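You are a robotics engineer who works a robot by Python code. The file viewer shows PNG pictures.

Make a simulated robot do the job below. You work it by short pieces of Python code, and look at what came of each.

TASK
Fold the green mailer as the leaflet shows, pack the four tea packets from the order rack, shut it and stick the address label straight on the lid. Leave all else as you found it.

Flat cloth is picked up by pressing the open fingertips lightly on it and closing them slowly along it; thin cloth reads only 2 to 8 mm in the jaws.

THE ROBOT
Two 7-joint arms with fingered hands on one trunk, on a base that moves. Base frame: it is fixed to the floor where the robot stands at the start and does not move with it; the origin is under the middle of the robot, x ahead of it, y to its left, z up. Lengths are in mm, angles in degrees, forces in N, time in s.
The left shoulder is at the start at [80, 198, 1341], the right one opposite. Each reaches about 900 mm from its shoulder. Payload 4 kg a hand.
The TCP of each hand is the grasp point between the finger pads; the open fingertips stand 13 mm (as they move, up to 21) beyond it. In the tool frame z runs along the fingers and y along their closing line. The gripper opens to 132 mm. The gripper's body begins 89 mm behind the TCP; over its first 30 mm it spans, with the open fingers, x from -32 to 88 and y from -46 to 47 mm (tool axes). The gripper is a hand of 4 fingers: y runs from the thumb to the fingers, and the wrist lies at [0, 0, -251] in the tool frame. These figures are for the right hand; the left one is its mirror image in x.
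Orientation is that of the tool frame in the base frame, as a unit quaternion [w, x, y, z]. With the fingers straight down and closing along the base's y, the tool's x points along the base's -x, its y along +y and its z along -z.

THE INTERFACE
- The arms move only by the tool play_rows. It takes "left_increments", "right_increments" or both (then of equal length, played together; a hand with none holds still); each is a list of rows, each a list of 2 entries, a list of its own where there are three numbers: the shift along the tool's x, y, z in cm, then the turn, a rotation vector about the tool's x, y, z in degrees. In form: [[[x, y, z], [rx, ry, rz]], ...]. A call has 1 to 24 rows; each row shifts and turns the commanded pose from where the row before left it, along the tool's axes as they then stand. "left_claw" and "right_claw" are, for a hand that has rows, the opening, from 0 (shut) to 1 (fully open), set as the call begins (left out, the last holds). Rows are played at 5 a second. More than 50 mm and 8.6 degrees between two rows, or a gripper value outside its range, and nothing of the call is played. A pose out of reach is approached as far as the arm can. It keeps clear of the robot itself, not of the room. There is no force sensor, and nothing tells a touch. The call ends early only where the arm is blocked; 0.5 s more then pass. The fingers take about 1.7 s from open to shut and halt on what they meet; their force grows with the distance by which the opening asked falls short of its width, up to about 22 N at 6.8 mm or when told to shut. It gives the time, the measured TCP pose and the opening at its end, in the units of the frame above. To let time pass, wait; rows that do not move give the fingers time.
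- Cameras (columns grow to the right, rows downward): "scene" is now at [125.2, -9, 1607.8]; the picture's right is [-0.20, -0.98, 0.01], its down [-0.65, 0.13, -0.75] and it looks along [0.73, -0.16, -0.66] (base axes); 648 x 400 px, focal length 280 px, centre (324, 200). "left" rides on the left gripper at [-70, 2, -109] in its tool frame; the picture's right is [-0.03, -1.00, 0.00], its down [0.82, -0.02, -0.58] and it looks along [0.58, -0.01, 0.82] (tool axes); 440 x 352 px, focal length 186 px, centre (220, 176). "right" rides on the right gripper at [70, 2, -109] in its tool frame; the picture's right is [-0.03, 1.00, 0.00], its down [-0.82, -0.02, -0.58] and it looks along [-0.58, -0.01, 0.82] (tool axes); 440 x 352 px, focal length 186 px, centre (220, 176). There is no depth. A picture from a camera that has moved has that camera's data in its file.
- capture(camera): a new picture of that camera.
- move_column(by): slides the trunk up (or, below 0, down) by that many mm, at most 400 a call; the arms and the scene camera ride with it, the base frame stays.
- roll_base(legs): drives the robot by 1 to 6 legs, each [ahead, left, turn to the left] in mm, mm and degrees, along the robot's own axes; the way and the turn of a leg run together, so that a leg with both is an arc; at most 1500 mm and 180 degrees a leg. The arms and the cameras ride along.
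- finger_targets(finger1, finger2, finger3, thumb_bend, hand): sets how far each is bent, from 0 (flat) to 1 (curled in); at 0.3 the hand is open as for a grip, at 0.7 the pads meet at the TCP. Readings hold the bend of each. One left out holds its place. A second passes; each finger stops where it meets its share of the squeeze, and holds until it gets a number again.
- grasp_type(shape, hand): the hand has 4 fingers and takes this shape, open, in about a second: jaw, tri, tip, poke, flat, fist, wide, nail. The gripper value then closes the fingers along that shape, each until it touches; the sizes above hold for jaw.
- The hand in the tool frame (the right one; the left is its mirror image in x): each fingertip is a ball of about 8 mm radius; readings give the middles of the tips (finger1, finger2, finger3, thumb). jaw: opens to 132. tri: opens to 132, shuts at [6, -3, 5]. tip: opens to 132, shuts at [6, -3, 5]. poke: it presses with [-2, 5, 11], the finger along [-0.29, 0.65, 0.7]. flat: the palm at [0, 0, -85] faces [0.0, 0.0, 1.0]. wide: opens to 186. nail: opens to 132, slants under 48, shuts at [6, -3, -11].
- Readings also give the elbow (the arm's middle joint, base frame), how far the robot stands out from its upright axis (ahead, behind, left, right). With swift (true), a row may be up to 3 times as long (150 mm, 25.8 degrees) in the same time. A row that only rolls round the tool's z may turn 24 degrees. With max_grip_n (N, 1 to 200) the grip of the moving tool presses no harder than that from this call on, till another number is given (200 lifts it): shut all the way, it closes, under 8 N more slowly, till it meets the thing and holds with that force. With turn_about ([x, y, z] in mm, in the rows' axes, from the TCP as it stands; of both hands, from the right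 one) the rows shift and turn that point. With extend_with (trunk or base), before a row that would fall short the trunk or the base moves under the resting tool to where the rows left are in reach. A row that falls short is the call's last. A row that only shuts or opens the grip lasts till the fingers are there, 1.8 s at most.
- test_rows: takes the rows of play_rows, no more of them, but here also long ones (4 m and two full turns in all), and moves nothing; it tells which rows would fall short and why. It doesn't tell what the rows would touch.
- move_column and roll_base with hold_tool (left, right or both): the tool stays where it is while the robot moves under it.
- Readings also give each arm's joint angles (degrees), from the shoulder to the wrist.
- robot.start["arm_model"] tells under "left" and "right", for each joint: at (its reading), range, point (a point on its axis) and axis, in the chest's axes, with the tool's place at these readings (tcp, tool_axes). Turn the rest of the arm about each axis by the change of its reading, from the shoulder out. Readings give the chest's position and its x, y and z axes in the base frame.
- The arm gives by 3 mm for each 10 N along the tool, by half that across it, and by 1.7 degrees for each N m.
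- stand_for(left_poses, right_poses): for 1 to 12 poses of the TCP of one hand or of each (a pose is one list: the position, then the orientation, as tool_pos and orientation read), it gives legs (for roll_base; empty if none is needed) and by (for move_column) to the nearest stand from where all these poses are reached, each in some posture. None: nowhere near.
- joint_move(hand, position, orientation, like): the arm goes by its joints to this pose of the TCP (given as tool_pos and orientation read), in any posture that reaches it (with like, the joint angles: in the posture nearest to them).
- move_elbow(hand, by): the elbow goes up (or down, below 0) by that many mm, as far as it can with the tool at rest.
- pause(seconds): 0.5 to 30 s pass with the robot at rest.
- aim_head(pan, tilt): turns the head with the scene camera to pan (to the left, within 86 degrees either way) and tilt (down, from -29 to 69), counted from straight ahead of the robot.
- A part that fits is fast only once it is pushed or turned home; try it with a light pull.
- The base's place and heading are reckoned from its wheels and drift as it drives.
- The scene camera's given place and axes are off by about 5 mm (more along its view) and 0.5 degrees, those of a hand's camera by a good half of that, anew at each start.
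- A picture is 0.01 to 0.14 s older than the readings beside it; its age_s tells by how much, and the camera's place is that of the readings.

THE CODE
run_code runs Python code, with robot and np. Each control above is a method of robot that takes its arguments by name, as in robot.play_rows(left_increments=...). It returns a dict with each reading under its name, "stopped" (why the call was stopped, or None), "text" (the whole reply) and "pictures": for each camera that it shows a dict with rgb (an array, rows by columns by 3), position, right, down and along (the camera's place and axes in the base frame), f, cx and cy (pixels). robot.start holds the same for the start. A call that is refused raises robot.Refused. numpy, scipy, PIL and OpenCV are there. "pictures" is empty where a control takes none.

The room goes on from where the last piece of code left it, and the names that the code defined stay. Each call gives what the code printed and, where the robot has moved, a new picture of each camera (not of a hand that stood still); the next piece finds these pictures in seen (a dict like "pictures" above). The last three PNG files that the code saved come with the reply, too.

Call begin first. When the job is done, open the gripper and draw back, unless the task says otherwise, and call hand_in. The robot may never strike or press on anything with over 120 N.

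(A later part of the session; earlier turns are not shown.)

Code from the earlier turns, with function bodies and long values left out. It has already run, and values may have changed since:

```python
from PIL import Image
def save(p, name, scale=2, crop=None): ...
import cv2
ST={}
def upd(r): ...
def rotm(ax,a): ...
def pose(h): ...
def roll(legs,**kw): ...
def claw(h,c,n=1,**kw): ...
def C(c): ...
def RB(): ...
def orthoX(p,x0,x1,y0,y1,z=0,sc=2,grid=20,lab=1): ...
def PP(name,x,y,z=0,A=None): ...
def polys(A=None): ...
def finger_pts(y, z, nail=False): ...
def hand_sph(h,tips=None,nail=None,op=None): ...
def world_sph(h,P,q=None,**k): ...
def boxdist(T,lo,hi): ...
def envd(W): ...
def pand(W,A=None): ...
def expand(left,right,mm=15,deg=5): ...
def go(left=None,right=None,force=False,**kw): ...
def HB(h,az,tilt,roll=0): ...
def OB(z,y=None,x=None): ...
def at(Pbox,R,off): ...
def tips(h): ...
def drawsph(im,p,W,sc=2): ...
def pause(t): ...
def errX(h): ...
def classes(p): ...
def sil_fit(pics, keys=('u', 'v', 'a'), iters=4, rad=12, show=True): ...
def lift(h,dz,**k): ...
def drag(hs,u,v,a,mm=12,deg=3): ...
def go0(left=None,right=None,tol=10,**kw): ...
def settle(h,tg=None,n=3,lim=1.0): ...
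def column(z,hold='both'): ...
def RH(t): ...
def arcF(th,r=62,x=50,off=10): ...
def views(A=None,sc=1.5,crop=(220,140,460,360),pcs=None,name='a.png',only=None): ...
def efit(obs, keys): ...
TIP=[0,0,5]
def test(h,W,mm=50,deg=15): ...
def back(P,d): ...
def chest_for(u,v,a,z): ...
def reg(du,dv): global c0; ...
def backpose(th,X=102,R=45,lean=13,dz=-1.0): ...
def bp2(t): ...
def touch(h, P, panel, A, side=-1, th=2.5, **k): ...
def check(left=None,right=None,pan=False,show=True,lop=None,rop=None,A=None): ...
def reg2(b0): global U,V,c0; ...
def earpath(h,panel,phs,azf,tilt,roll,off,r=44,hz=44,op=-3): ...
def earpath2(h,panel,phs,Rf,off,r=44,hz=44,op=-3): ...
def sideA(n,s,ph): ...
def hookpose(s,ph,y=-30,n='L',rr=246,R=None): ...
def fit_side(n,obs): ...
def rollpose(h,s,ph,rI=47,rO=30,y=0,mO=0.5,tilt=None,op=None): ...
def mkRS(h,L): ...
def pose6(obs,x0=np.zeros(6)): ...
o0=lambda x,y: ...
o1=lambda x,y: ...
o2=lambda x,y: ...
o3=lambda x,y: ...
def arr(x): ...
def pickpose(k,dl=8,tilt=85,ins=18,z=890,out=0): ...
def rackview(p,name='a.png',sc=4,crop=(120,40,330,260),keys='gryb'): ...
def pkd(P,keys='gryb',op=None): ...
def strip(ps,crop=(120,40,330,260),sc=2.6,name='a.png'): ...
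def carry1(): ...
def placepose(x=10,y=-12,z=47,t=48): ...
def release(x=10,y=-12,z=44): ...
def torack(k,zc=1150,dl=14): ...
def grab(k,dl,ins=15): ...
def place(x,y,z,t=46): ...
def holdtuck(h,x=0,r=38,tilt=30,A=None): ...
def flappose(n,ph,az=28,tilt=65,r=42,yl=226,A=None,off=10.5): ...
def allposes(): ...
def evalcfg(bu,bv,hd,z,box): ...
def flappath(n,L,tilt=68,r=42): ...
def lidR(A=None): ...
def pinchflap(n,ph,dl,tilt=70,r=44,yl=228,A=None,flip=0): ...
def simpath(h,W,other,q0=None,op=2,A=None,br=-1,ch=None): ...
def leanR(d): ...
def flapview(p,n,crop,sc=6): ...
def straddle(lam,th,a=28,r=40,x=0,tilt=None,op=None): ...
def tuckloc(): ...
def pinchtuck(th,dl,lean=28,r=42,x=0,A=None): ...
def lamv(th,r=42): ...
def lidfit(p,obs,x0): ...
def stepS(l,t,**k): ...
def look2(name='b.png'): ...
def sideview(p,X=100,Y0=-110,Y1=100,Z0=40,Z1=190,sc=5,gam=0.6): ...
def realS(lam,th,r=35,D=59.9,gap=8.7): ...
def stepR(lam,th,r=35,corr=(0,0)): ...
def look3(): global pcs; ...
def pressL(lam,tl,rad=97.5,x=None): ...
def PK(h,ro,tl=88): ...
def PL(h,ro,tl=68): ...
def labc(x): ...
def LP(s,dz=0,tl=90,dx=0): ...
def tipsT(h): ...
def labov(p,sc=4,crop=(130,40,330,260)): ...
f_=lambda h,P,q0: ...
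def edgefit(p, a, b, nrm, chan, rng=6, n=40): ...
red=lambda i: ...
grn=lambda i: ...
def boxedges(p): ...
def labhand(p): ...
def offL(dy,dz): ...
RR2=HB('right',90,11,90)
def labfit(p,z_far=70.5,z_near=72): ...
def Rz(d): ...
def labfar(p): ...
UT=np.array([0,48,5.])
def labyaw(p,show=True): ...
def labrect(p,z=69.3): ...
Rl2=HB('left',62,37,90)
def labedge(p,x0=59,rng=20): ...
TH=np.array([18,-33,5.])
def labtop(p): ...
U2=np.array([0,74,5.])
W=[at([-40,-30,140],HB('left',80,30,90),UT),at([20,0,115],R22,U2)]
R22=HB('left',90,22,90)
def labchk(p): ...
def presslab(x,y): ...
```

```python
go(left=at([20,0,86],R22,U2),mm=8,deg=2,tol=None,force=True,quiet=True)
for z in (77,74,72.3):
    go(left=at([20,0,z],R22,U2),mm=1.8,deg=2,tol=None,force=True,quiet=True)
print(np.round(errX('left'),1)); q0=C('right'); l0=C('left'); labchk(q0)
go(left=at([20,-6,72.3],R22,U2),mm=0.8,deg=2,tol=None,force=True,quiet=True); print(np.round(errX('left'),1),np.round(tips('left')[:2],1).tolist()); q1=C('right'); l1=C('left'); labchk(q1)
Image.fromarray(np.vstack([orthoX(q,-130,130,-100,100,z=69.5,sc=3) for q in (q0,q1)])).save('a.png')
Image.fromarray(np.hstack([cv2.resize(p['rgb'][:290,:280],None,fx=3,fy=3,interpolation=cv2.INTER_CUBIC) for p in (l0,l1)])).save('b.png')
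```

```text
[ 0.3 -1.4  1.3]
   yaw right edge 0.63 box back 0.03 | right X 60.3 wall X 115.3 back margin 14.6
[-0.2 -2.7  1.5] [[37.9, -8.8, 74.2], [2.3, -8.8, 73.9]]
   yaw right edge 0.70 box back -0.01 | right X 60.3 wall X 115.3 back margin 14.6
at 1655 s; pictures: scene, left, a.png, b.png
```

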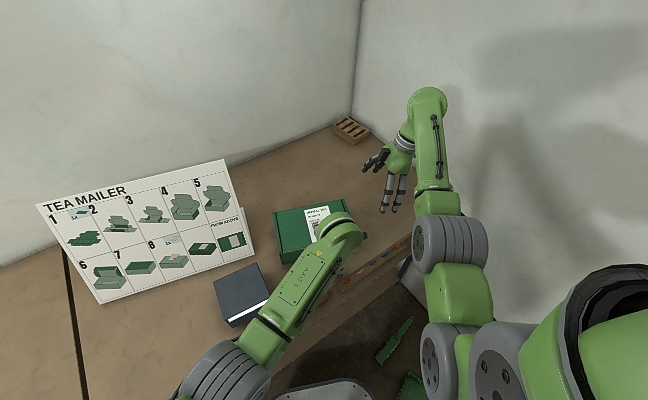

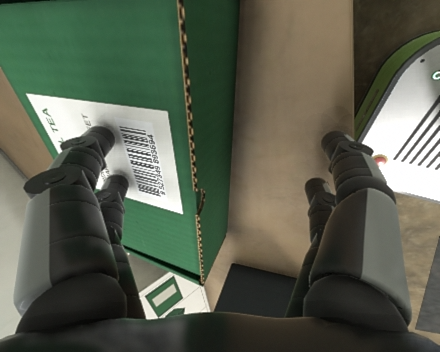

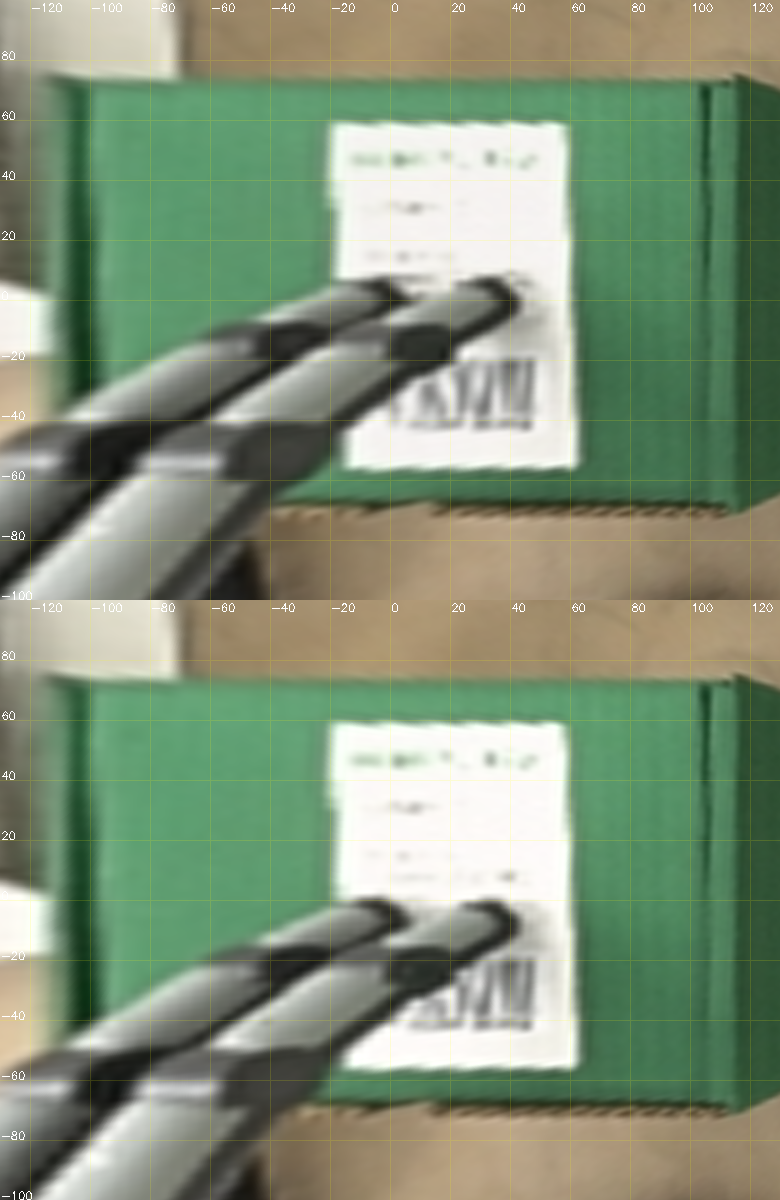

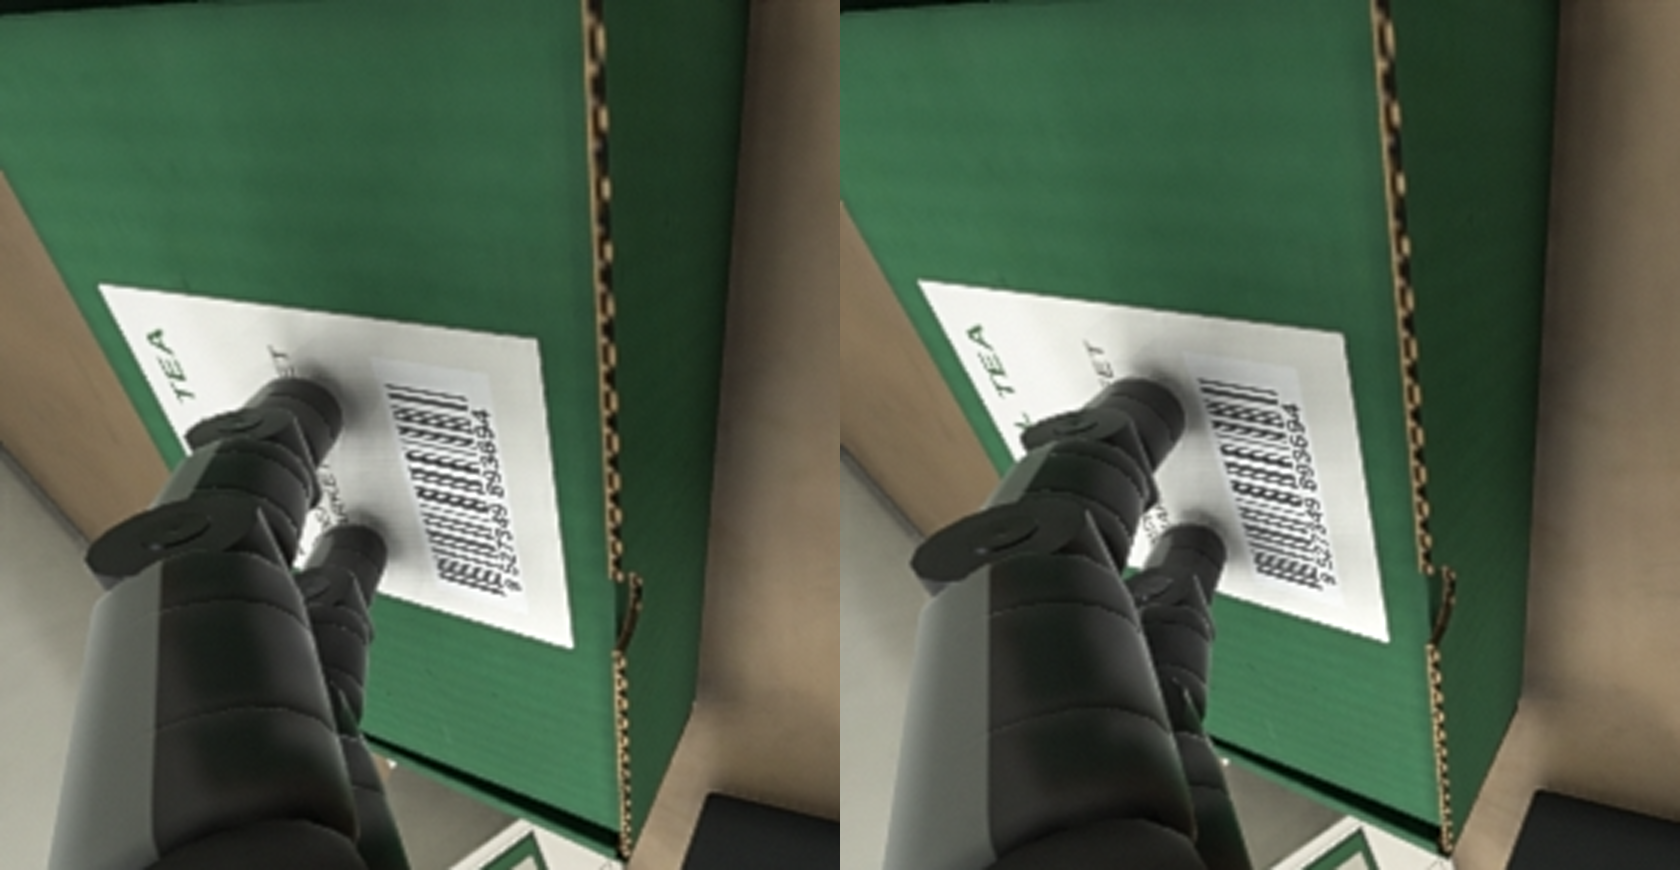

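```python
go(left=at([20,-6,69.8],R22,U2),mm=1.2,deg=2,tol=None,force=True,quiet=True); print(np.round(errX('left'),1),np.round(tips('left')[:2],1).tolist()); q0=C('right'); l0=C('left'); labchk(q0); boxedges(q0)
go(left=at([20,2,69.8],R22,U2),mm=0.8,deg=2,tol=None,force=True,quiet=True); print(np.round(errX('left'),1),np.round(tips('left')[:2],1).tolist()); q1=C('right'); l1=C('left'); labchk(q1); boxedges(q1)
Image.fromarray(np.vstack([orthoX(q,-130,130,-100,100,z=69.5,sc=3) for q in (q0,q1)])).save('a.png')
Image.fromarray(np.hstack([cv2.resize(p['rgb'][:290,:280],None,fx=3,fy=3,interpolation=cv2.INTER_CUBIC) for p in (l0,l1)])).save('b.png')
```

```text
[ 1.1 -3.2  2.6] [[39.3, -9.5, 73.4], [3.7, -9.5, 73.0]]
   yaw right edge 0.79 box back -0.09 | right X 61.2 wall X 115.6 back margin 14.6
back [ 0.41  0.11 40.  ] ang -0.09 | left [ 1.37  2.66 40.  ] ang -0.64 | right gap [ 0.23  1.19 40.  ] ang -0.48
[ 0.8 -4.3  1.3] [[38.9, -2.7, 72.2], [3.3, -2.7, 71.8]]
   yaw right edge 0.67 box back -0.05 | right X 61.2 wall X 115.5 back margin 14.6
back [ 0.96  0.76 40.  ] ang -0.06 | left [-0.01  2.66 39.  ] ang -1.33 | right gap [ 0.14  1.17 40.  ] ang -0.51
at 1658 s; pictures: scene, left, a.png, b.png
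```

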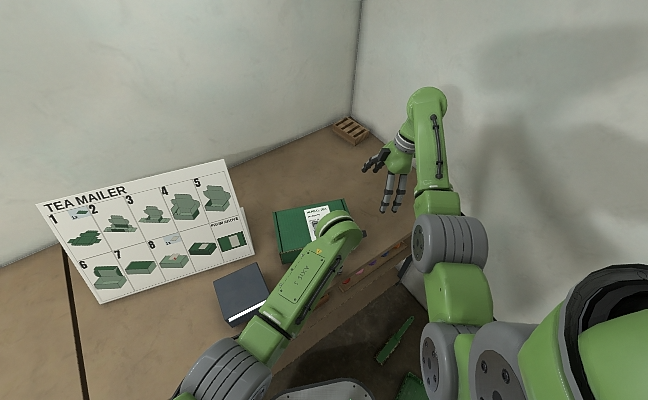

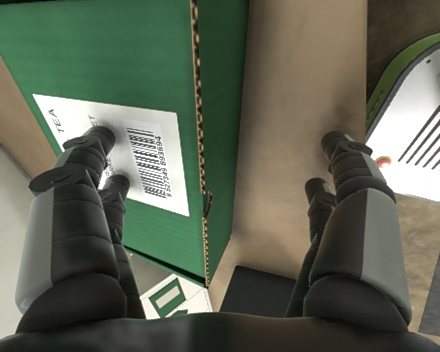

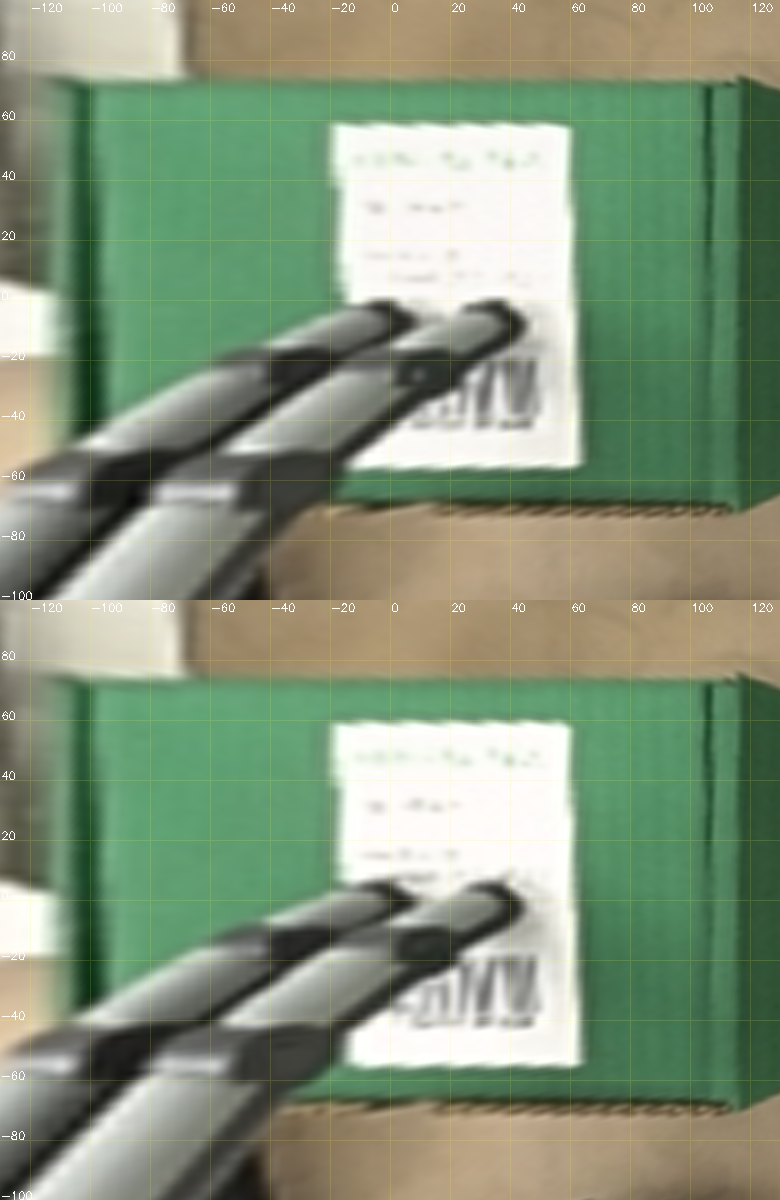

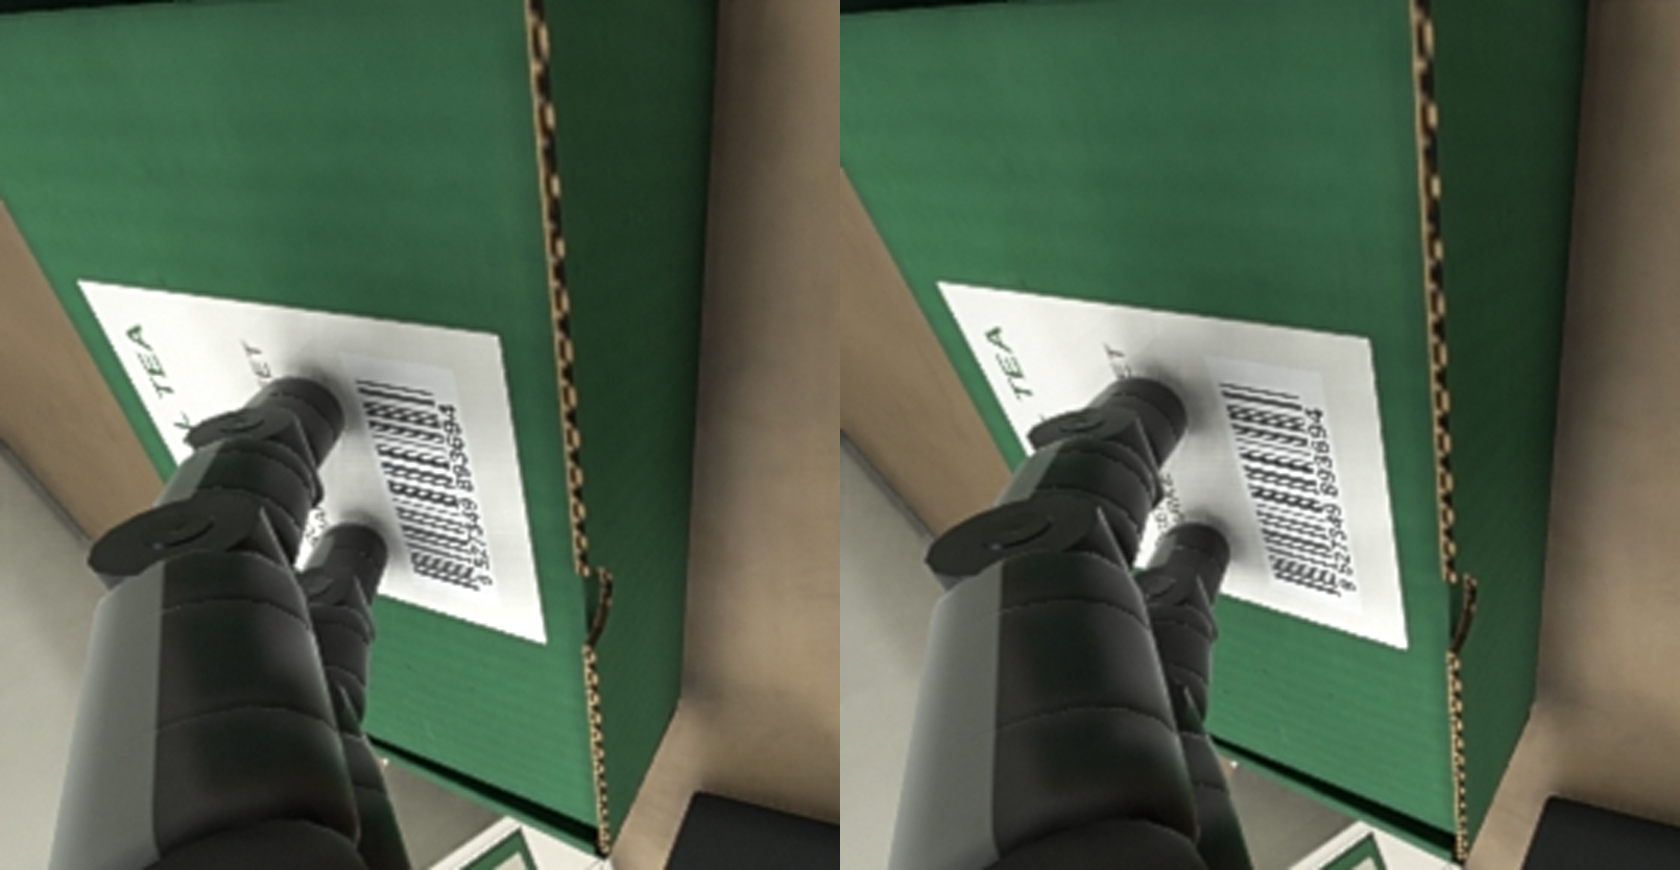

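```python
go(left=at([20,0,90],R22,U2),mm=3,deg=2,tol=None,force=True,quiet=True)
go(left=at([20,-20,125],R22,U2),mm=10,deg=3,tol=None,force=True,quiet=True); claw('left',80/132,4)
W=[at([-40,-45,135],HB('left',80,30,90),UT),at([-62,-40,110],Rl2,UT),at([-62,-40,88],Rl2,UT)]
P,R=pose('left'); print(np.round(tips('left'),1)); check(left=W,lop=80); go(left=W,mm=10,deg=3,tol=None,quiet=True); settle('left')
for z in (78,73,70,68,66.5):
    go(left=at([-62,-40,z],Rl2,UT),mm=2.5,deg=2,tol=None,force=True,quiet=True); e=errX('left')
    if e[2]>4: break
print('L',z,np.round(e,1))
RG2=RB()@rotm([1,0,0],np.radians(-4.5))@RB().T@HB('right',180,12,180)
WR=[at([120,20,130],RG2,TH),at([74,8,100],RG2,TH),at([74,8,85],RG2,TH)]
check(right=WR+[at([54,8,75],RG2,TH)],rop=50); go(right=WR,rc=50/132,mm=10,deg=3,tol=None,quiet=True); settle('right',lim=0.8); print(np.round(tips('right'),1))
for z in (79,77,75.5,74.5,73.5):
    go(right=at([74,8,z],RG2,TH),mm=1.2,deg=2,tol=None,force=True,quiet=True); e=errX('right'); print('R',z,np.round(e,1),np.round(tips('right')[[0,3]],1).tolist())
    if e[2]>1.5 and z<76: break
ZF=z; l0=C('left'); q0=C('right'); save(l0,'a.png',3); save(q0,'b.png',3)
```

```text
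[[  38.3  -47.3  114. ]
 [   1.3  -47.1  112.6]
 [   1.9 -136.7   78.4]
 [  37.2 -136.6   77.8]]
check {'l.table': 25, 'l.disp': 22} ik {'left': 0.1} {'left': [-24, -45, 71, 71, 20, -71, 19]}
L 66.5 [-0.4  2.1  4.2]
check {} ik {'right': 0.3} {'right': [-5, 6, 62, 32, 59, -129, -129]}
[[ 73.9 -60.5  88.2]
 [ 39.5 -59.4  95.9]
 [ 39.4   6.1  91. ]
 [ 74.    5.9  83.7]]
R 79 [ 1.2 -2.2 -2.5] [[74.9, -60.1, 81.4], [75.0, 6.3, 76.9]]
R 77 [ 0.1 -0.8  0.2] [[73.8, -58.6, 82.0], [75.7, 6.7, 76.8]]
R 75.5 [-1.4 -0.6 -0.4] [[72.3, -58.4, 79.8], [74.2, 6.9, 74.9]]
R 74.5 [-1.3 -0.6  0.3] [[72.5, -58.4, 79.5], [73.0, 6.9, 75.8]]
R 73.5 [-1.3 -0.9  1.9] [[72.5, -58.7, 80.0], [73.2, 6.6, 76.6]]
at 1684 s; pictures: scene, right, left, a.png, b.png
```

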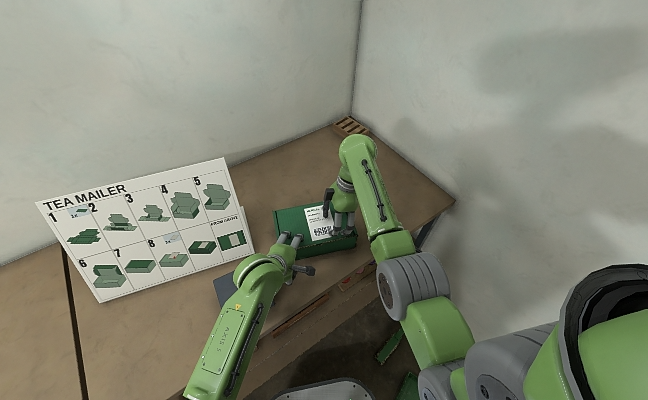

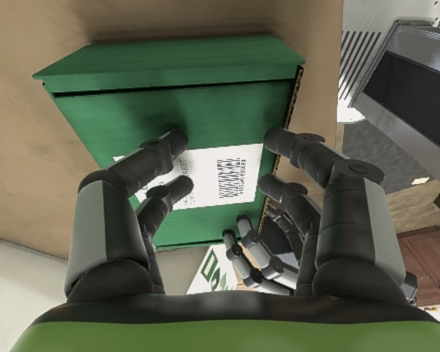

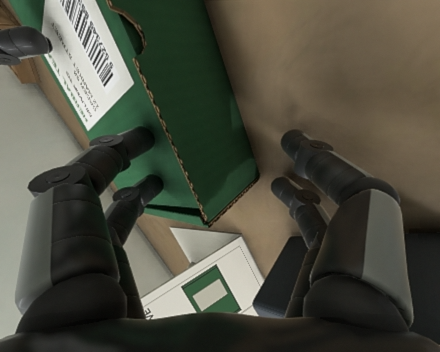

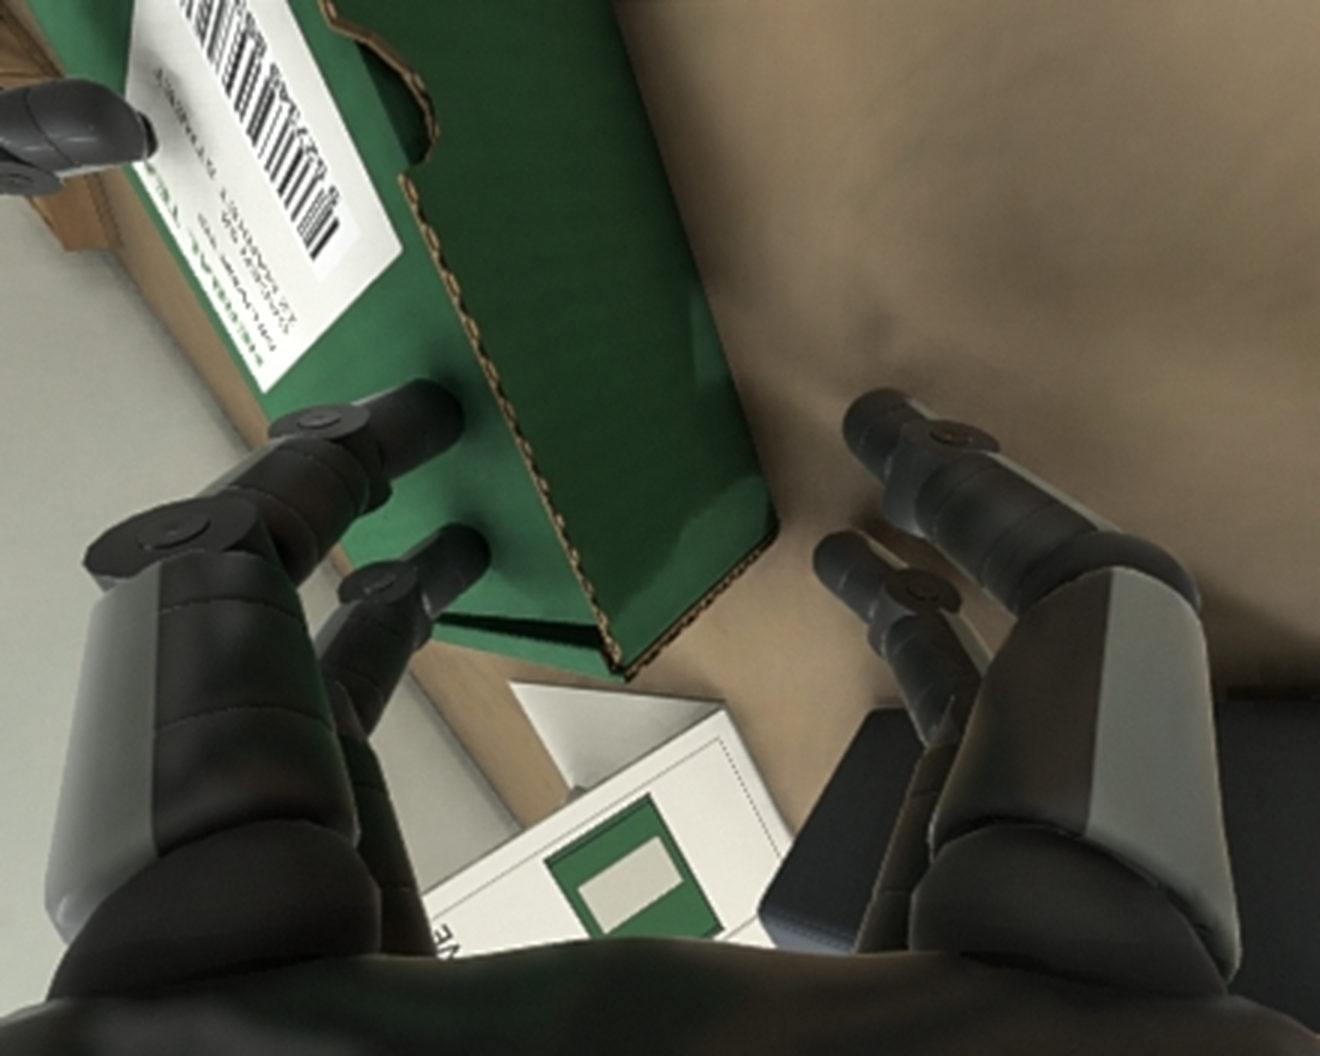

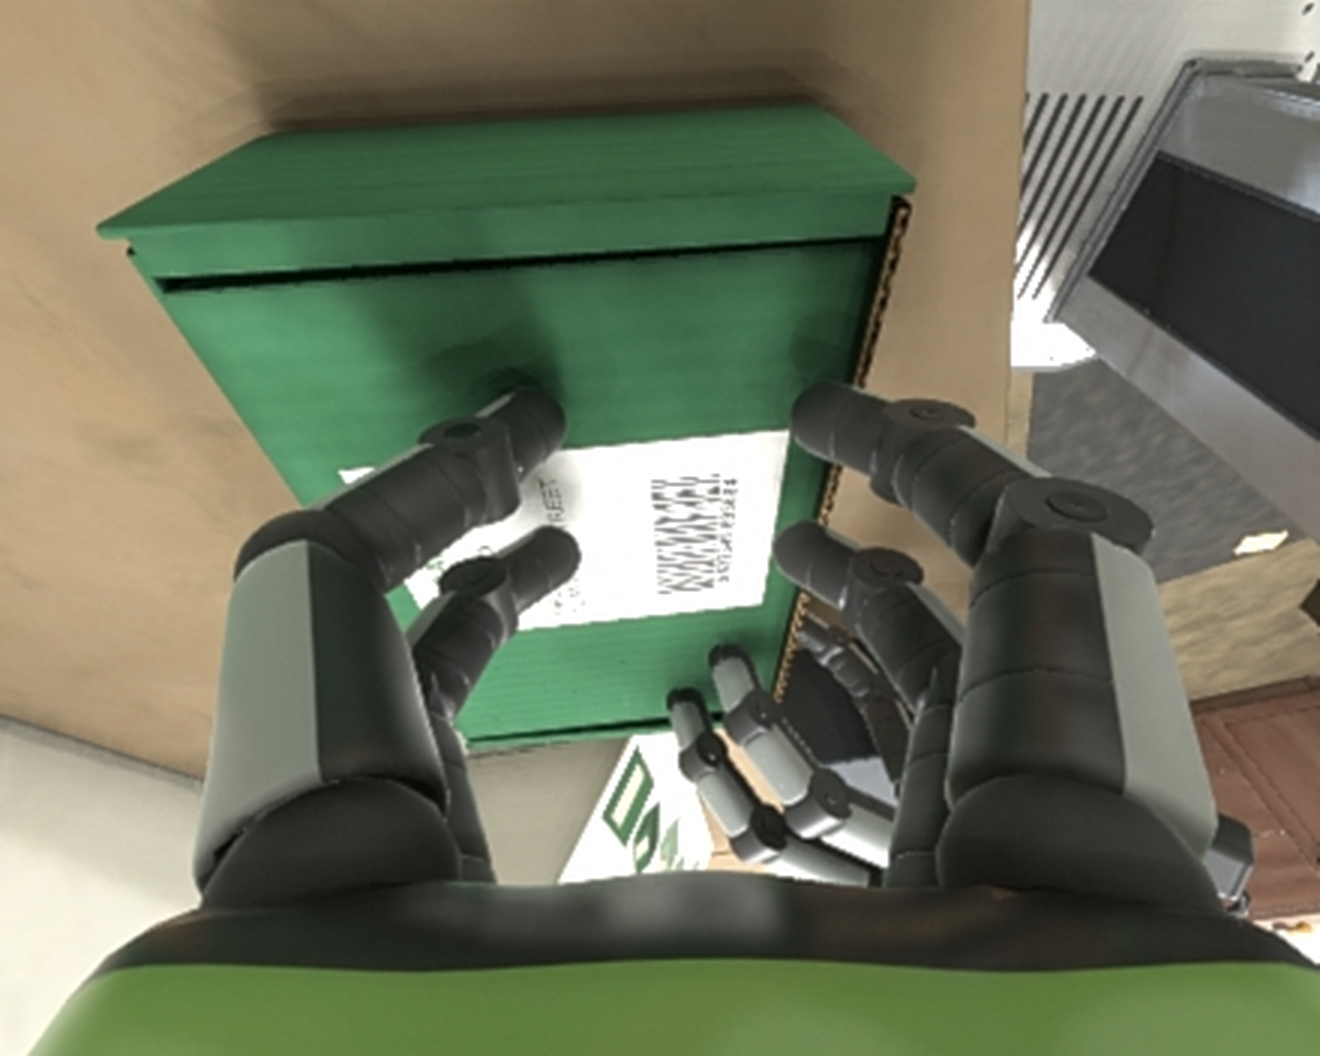

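```python
def lx(p):
    e=edgefit(p,[-18,-48,66],[-18,40,68],[1,0,0],red,8); return -18+e[0],-18+e[1]
a0=np.array(lx(l0)); print(a0)
for x in (68,65,63,61,59,57,55,53):
    go(right=at([x,6,73.8],RG2,TH),mm=0.8,deg=2,tol=None,force=True,quiet=True); l1=C('left'); d=np.array(lx(l1))-a0
    print(x,np.round(errX('right'),1),np.round(tips('right')[3],1),'label moved',np.round(d,2))
    if np.abs(d).max()>1.6: break
q1=C('right'); Image.fromarray(np.hstack([cv2.resize(p['rgb'][:200,:200],None,fx=4,fy=4,interpolation=cv2.INTER_CUBIC) for p in (l0,l1)])).save('a.png'); save(q1,'b.png',3)
```

```text
[-12.46 -12.89]
68 [ 2.7 -0.   2.3] [71.3  6.8 76.4] label moved [-0.04  0.06]
65 [ 3.1 -0.2  2.9] [68.5  7.6 76.2] label moved [-0.08  0.03]
63 [1.5 0.1 2.2] [64.3  6.5 75.8] label moved [-0.01  0.1 ]
61 [1.4 1.2 1.9] [63.2  6.5 75.8] label moved [-0.03  0.06]
59 [ 1.8 -0.7  1.4] [60.3  5.4 75.8] label moved [-0.08  0.03]
57 [ 0.8 -1.7  1.4] [58.1  4.  75.5] label moved [-0.05 -0.  ]
55 [1.5 0.9 2.4] [58.1  6.5 75.7] label moved [-0.07 -0.06]
53 [ 1.6 -0.7  3.6] [54.6  5.5 77.9] label moved [-0.02  0.02]
at 1693 s; pictures: scene, right, a.png, b.png
```

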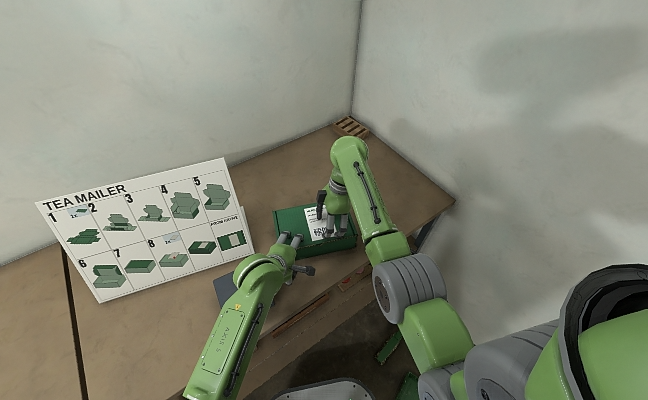

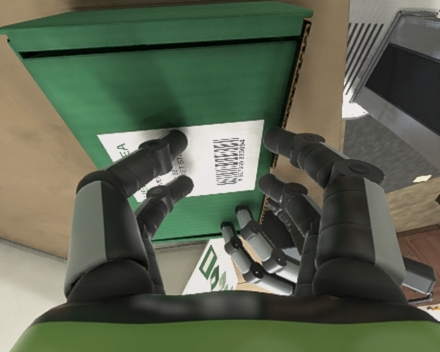

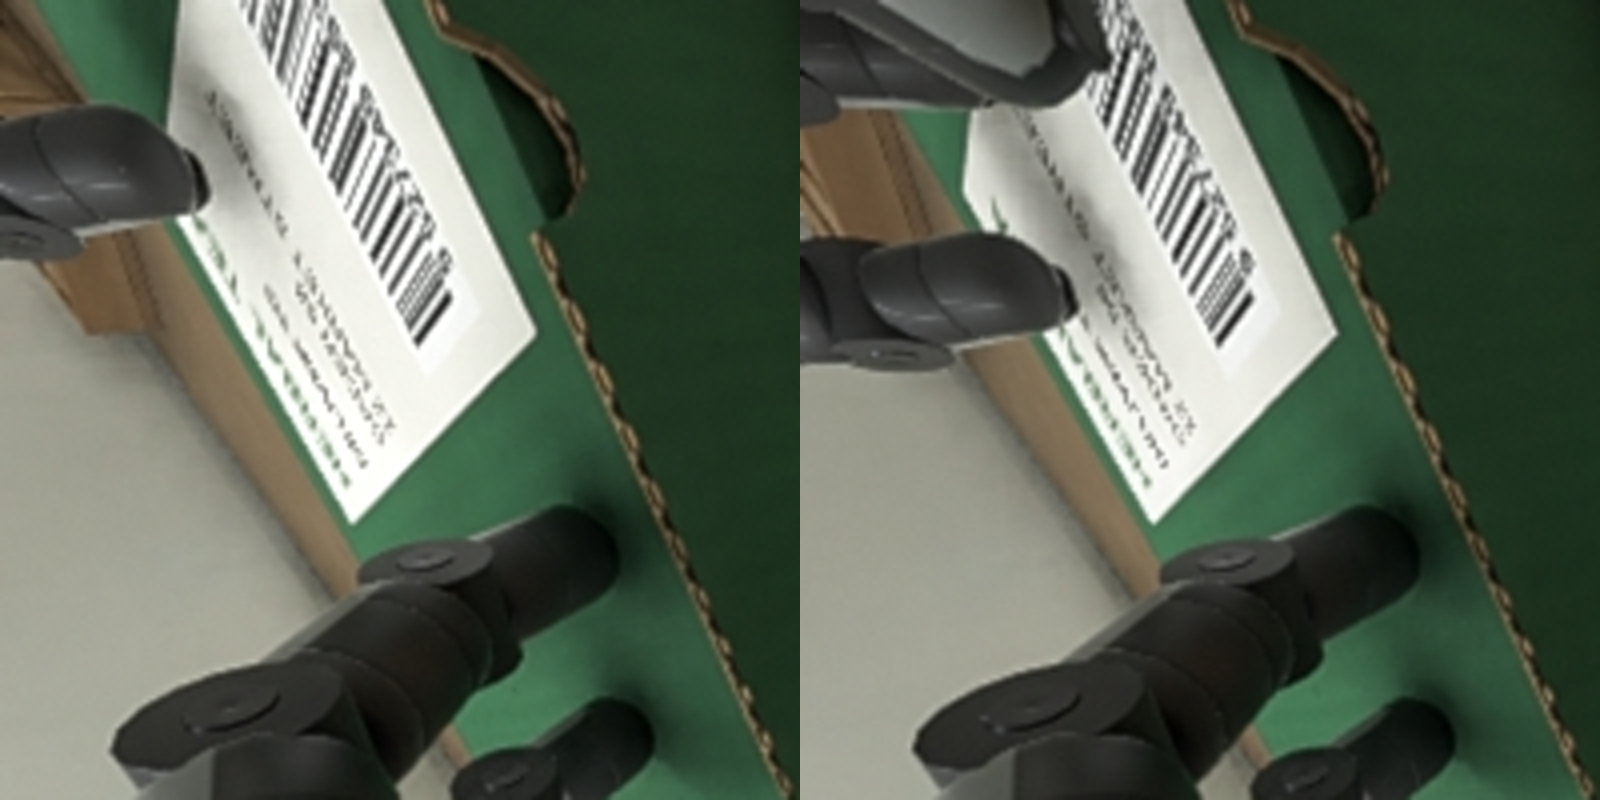

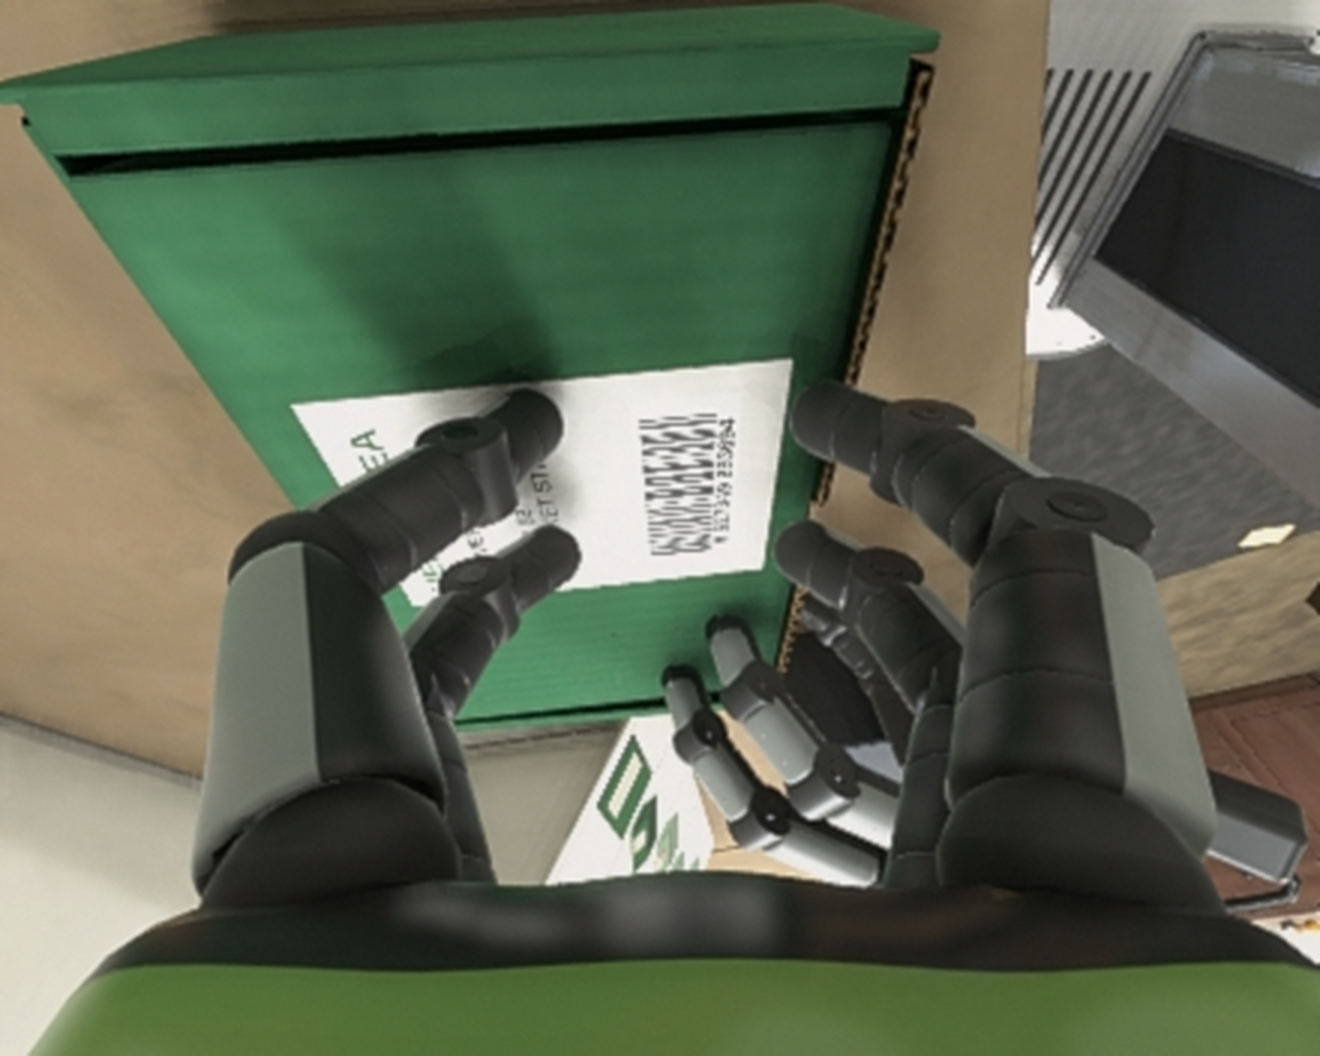

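```python
go(right=at([55,6,84],RG2,TH),mm=1.2,deg=2,tol=None,force=True,quiet=True); l1=C('left'); print(np.round(np.array(lx(l1))-a0,2),np.round(errX('right'),1))
go(right=at([60,8,125],RG2,TH),mm=8,deg=2,tol=None,force=True,quiet=True); l1=C('left'); print(np.round(np.array(lx(l1))-a0,2))
go(left=at([-62,-40,90],Rl2,UT),mm=3,deg=2,tol=None,force=True,quiet=True)
go(left=[at([-62,-50,150],Rl2,UT),at([-70,-110,170],HB('left',62,45,90),UT)],mm=12,deg=3,tol=None,quiet=True)
go(right=at([85,10,200],RR2,TIP),rc=1.0,mm=15,deg=4,tol=None,quiet=True); pause(3)
pA=C('right'); labrect(pA); boxedges(pA); Image.fromarray(orthoX(pA,-130,130,-100,100,z=69.5,sc=4)).save('a.png'); save(C('left'),'b.png',3)
```

```text
[-0.18 -0.05] [-1.6 -1.8 -2.9]
[-0.1   0.02]
centre 20.9 0.6 size 79 x 117 yaw by edges [0.46 0.73 0.29 0.27]
back [-0.16 -0.35 40.  ] ang -0.06 | left [ 2.24 -2.19 40.  ] ang 2.21 | right gap [ 1.33  1.38 40.  ] ang -0.03
at 1706 s; pictures: scene, right, left, a.png, b.png
```

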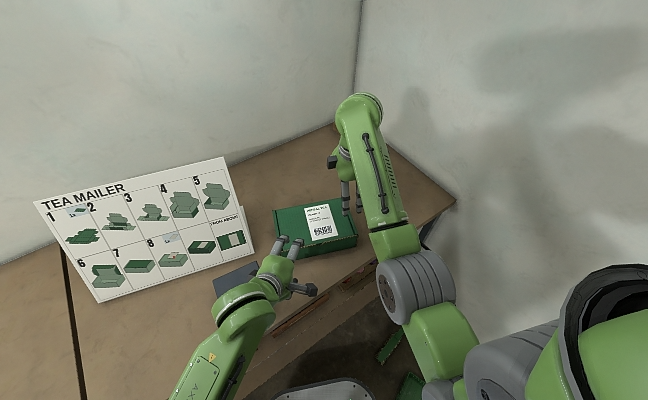

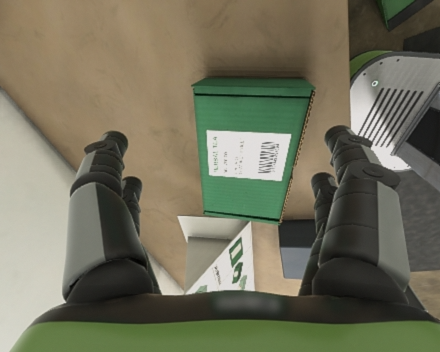

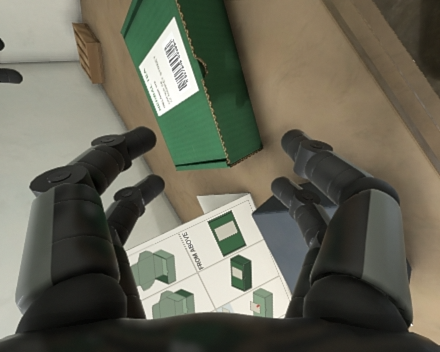

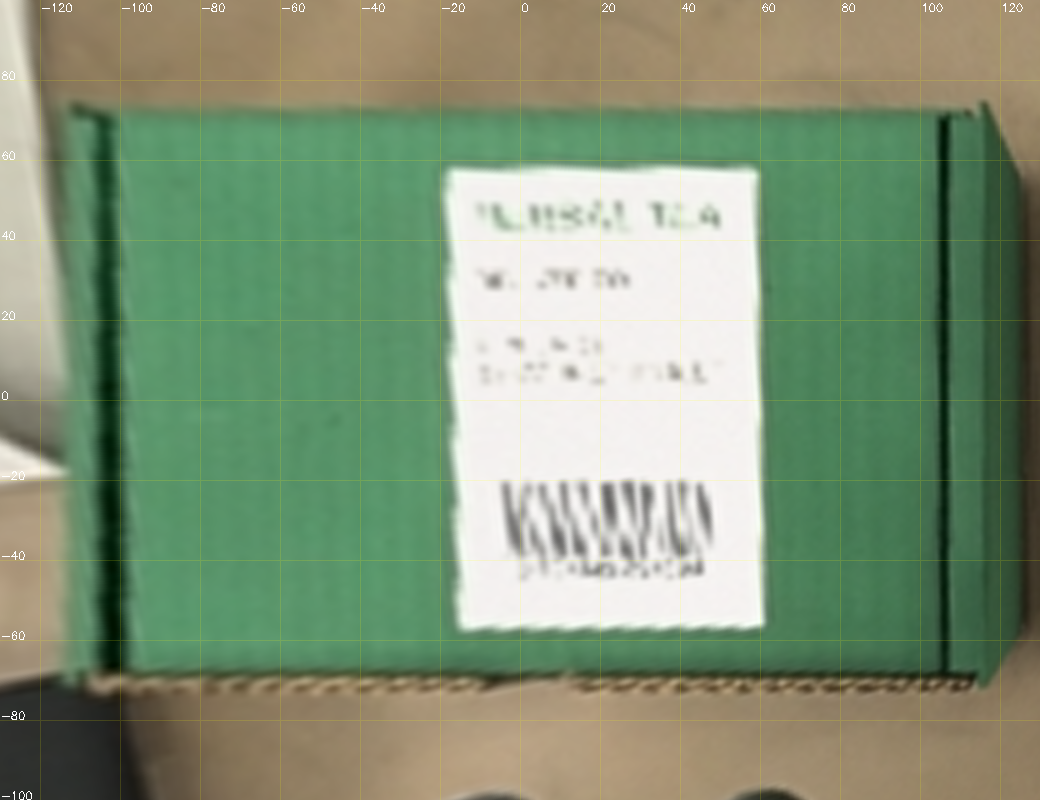

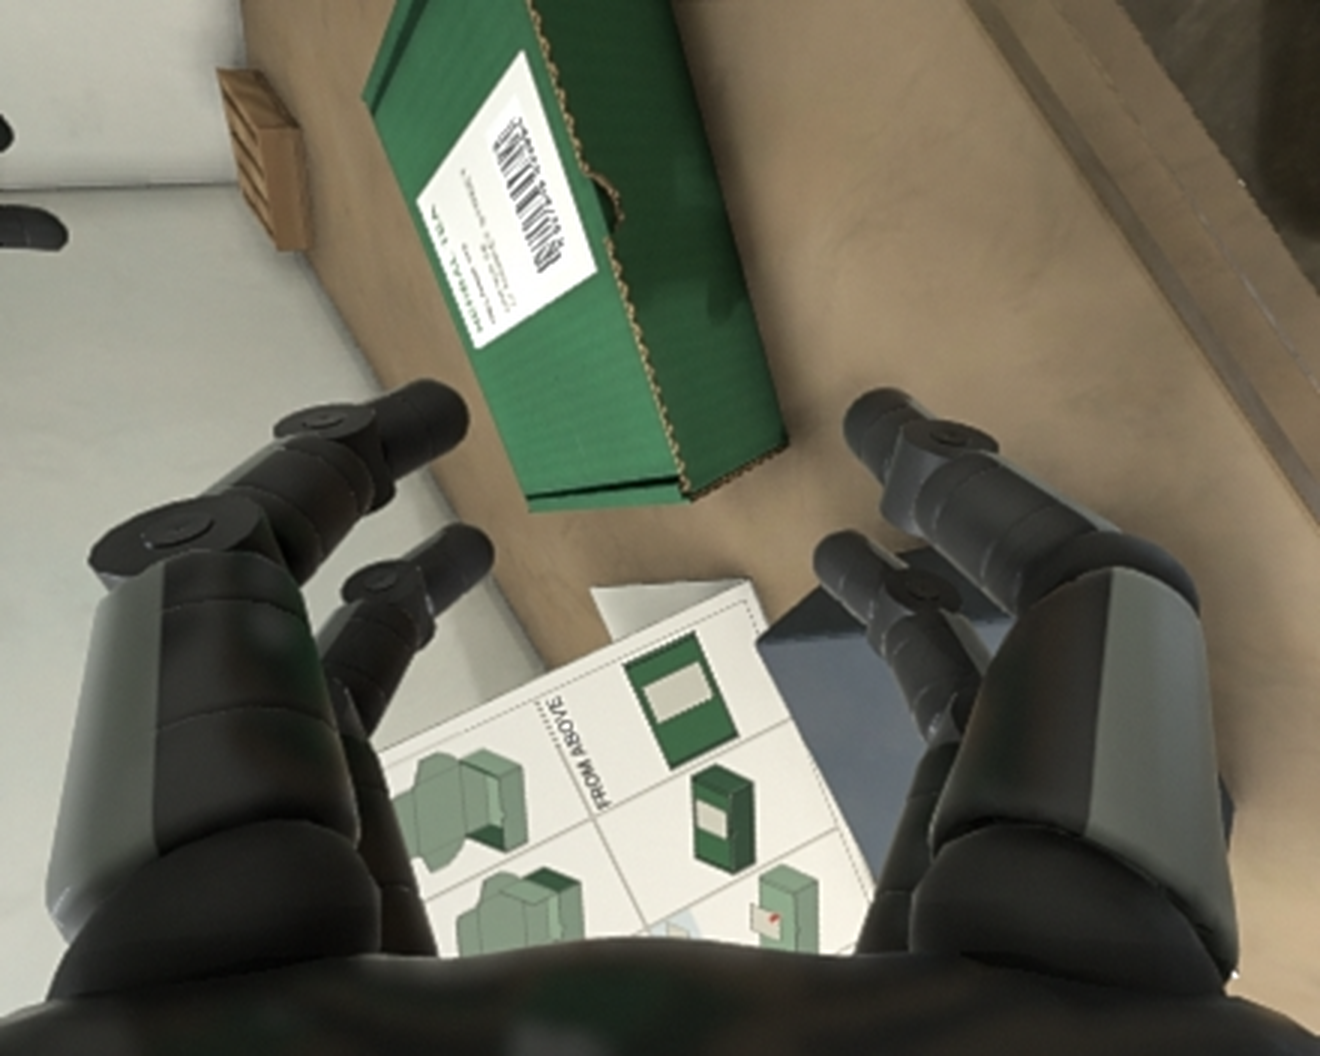

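```python
W=at([-70,-120,230],HB('left',62,48,90),UT); check(left=W,right=at([200,0,220],RR2,TIP),lop=132)
go(left=W,right=at([200,0,220],RR2,TIP),mm=20,deg=4,tol=None,quiet=True); claw('left',1.0,4)
print(np.round(tipsT('left')[:,2]),np.round(tipsT('right')[:,2]))
roll([[-200,0,0]]); upd(robot.aim_head(pan=-5,tilt=45)); pause(10)
s=C('scene'); save(s,'a.png',3.5,(130,90,470,310)); print(ST['left_opening'],ST['right_opening'])
```

```text
check {'l.disp': 21} ik {'left': 0.1, 'right': 0.2} {'left': [-33, -66, 72, 108, 15, -78, 31], 'right': [9, 2, 77, 41, 59, -143, -136]}
[1054. 1054.  944.  944.] [1010. 1009. 1037. 1038.]
stopped None base [ 283.83 -516.73   65.45]
130.3 131.8
at 1723 s; pictures: scene, right, left, a.png
```

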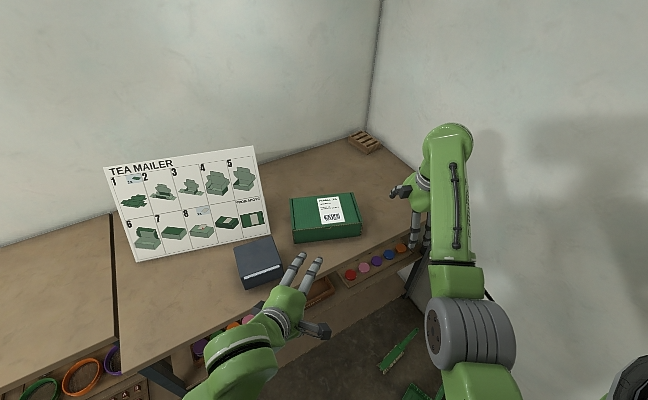

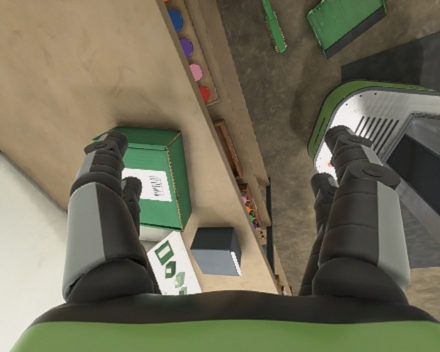

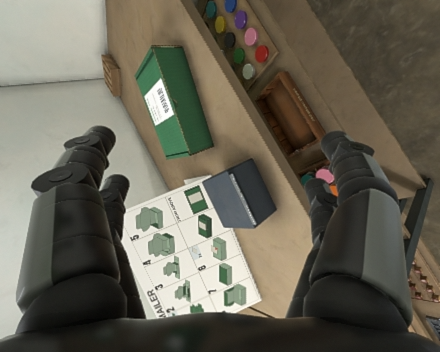

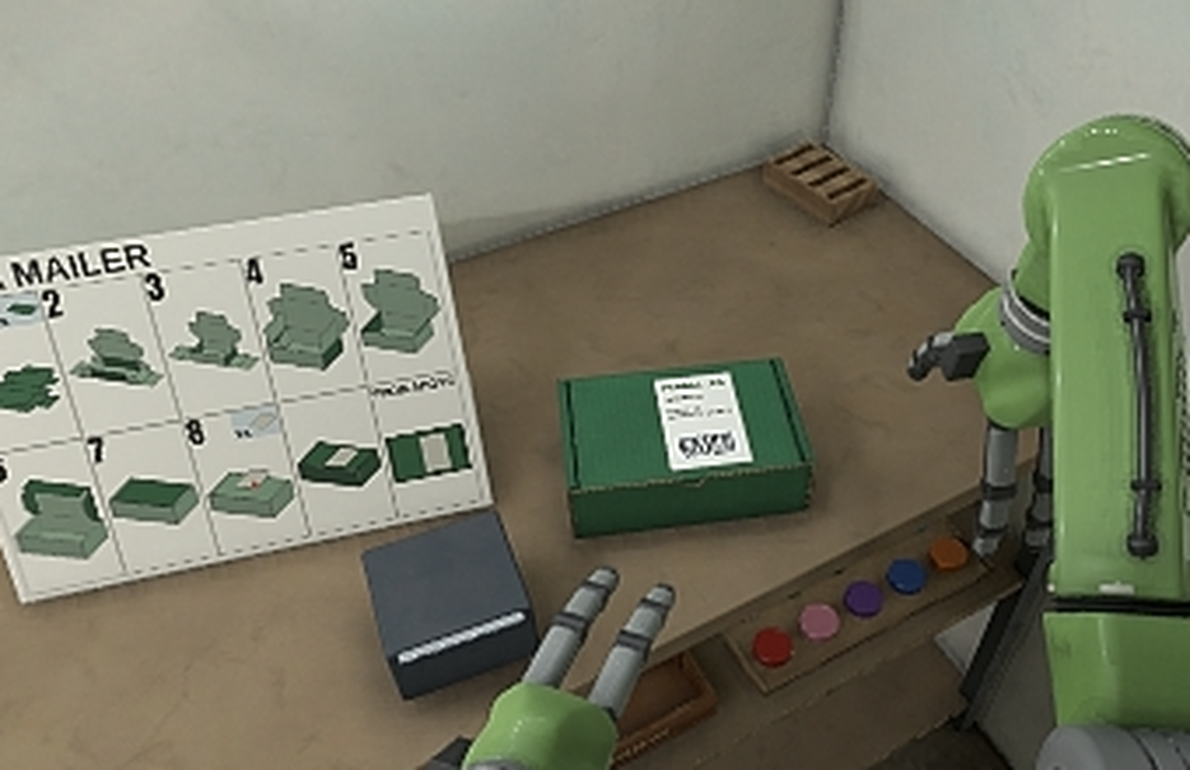

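Request:
hand_in()

```text
Handed in.
```

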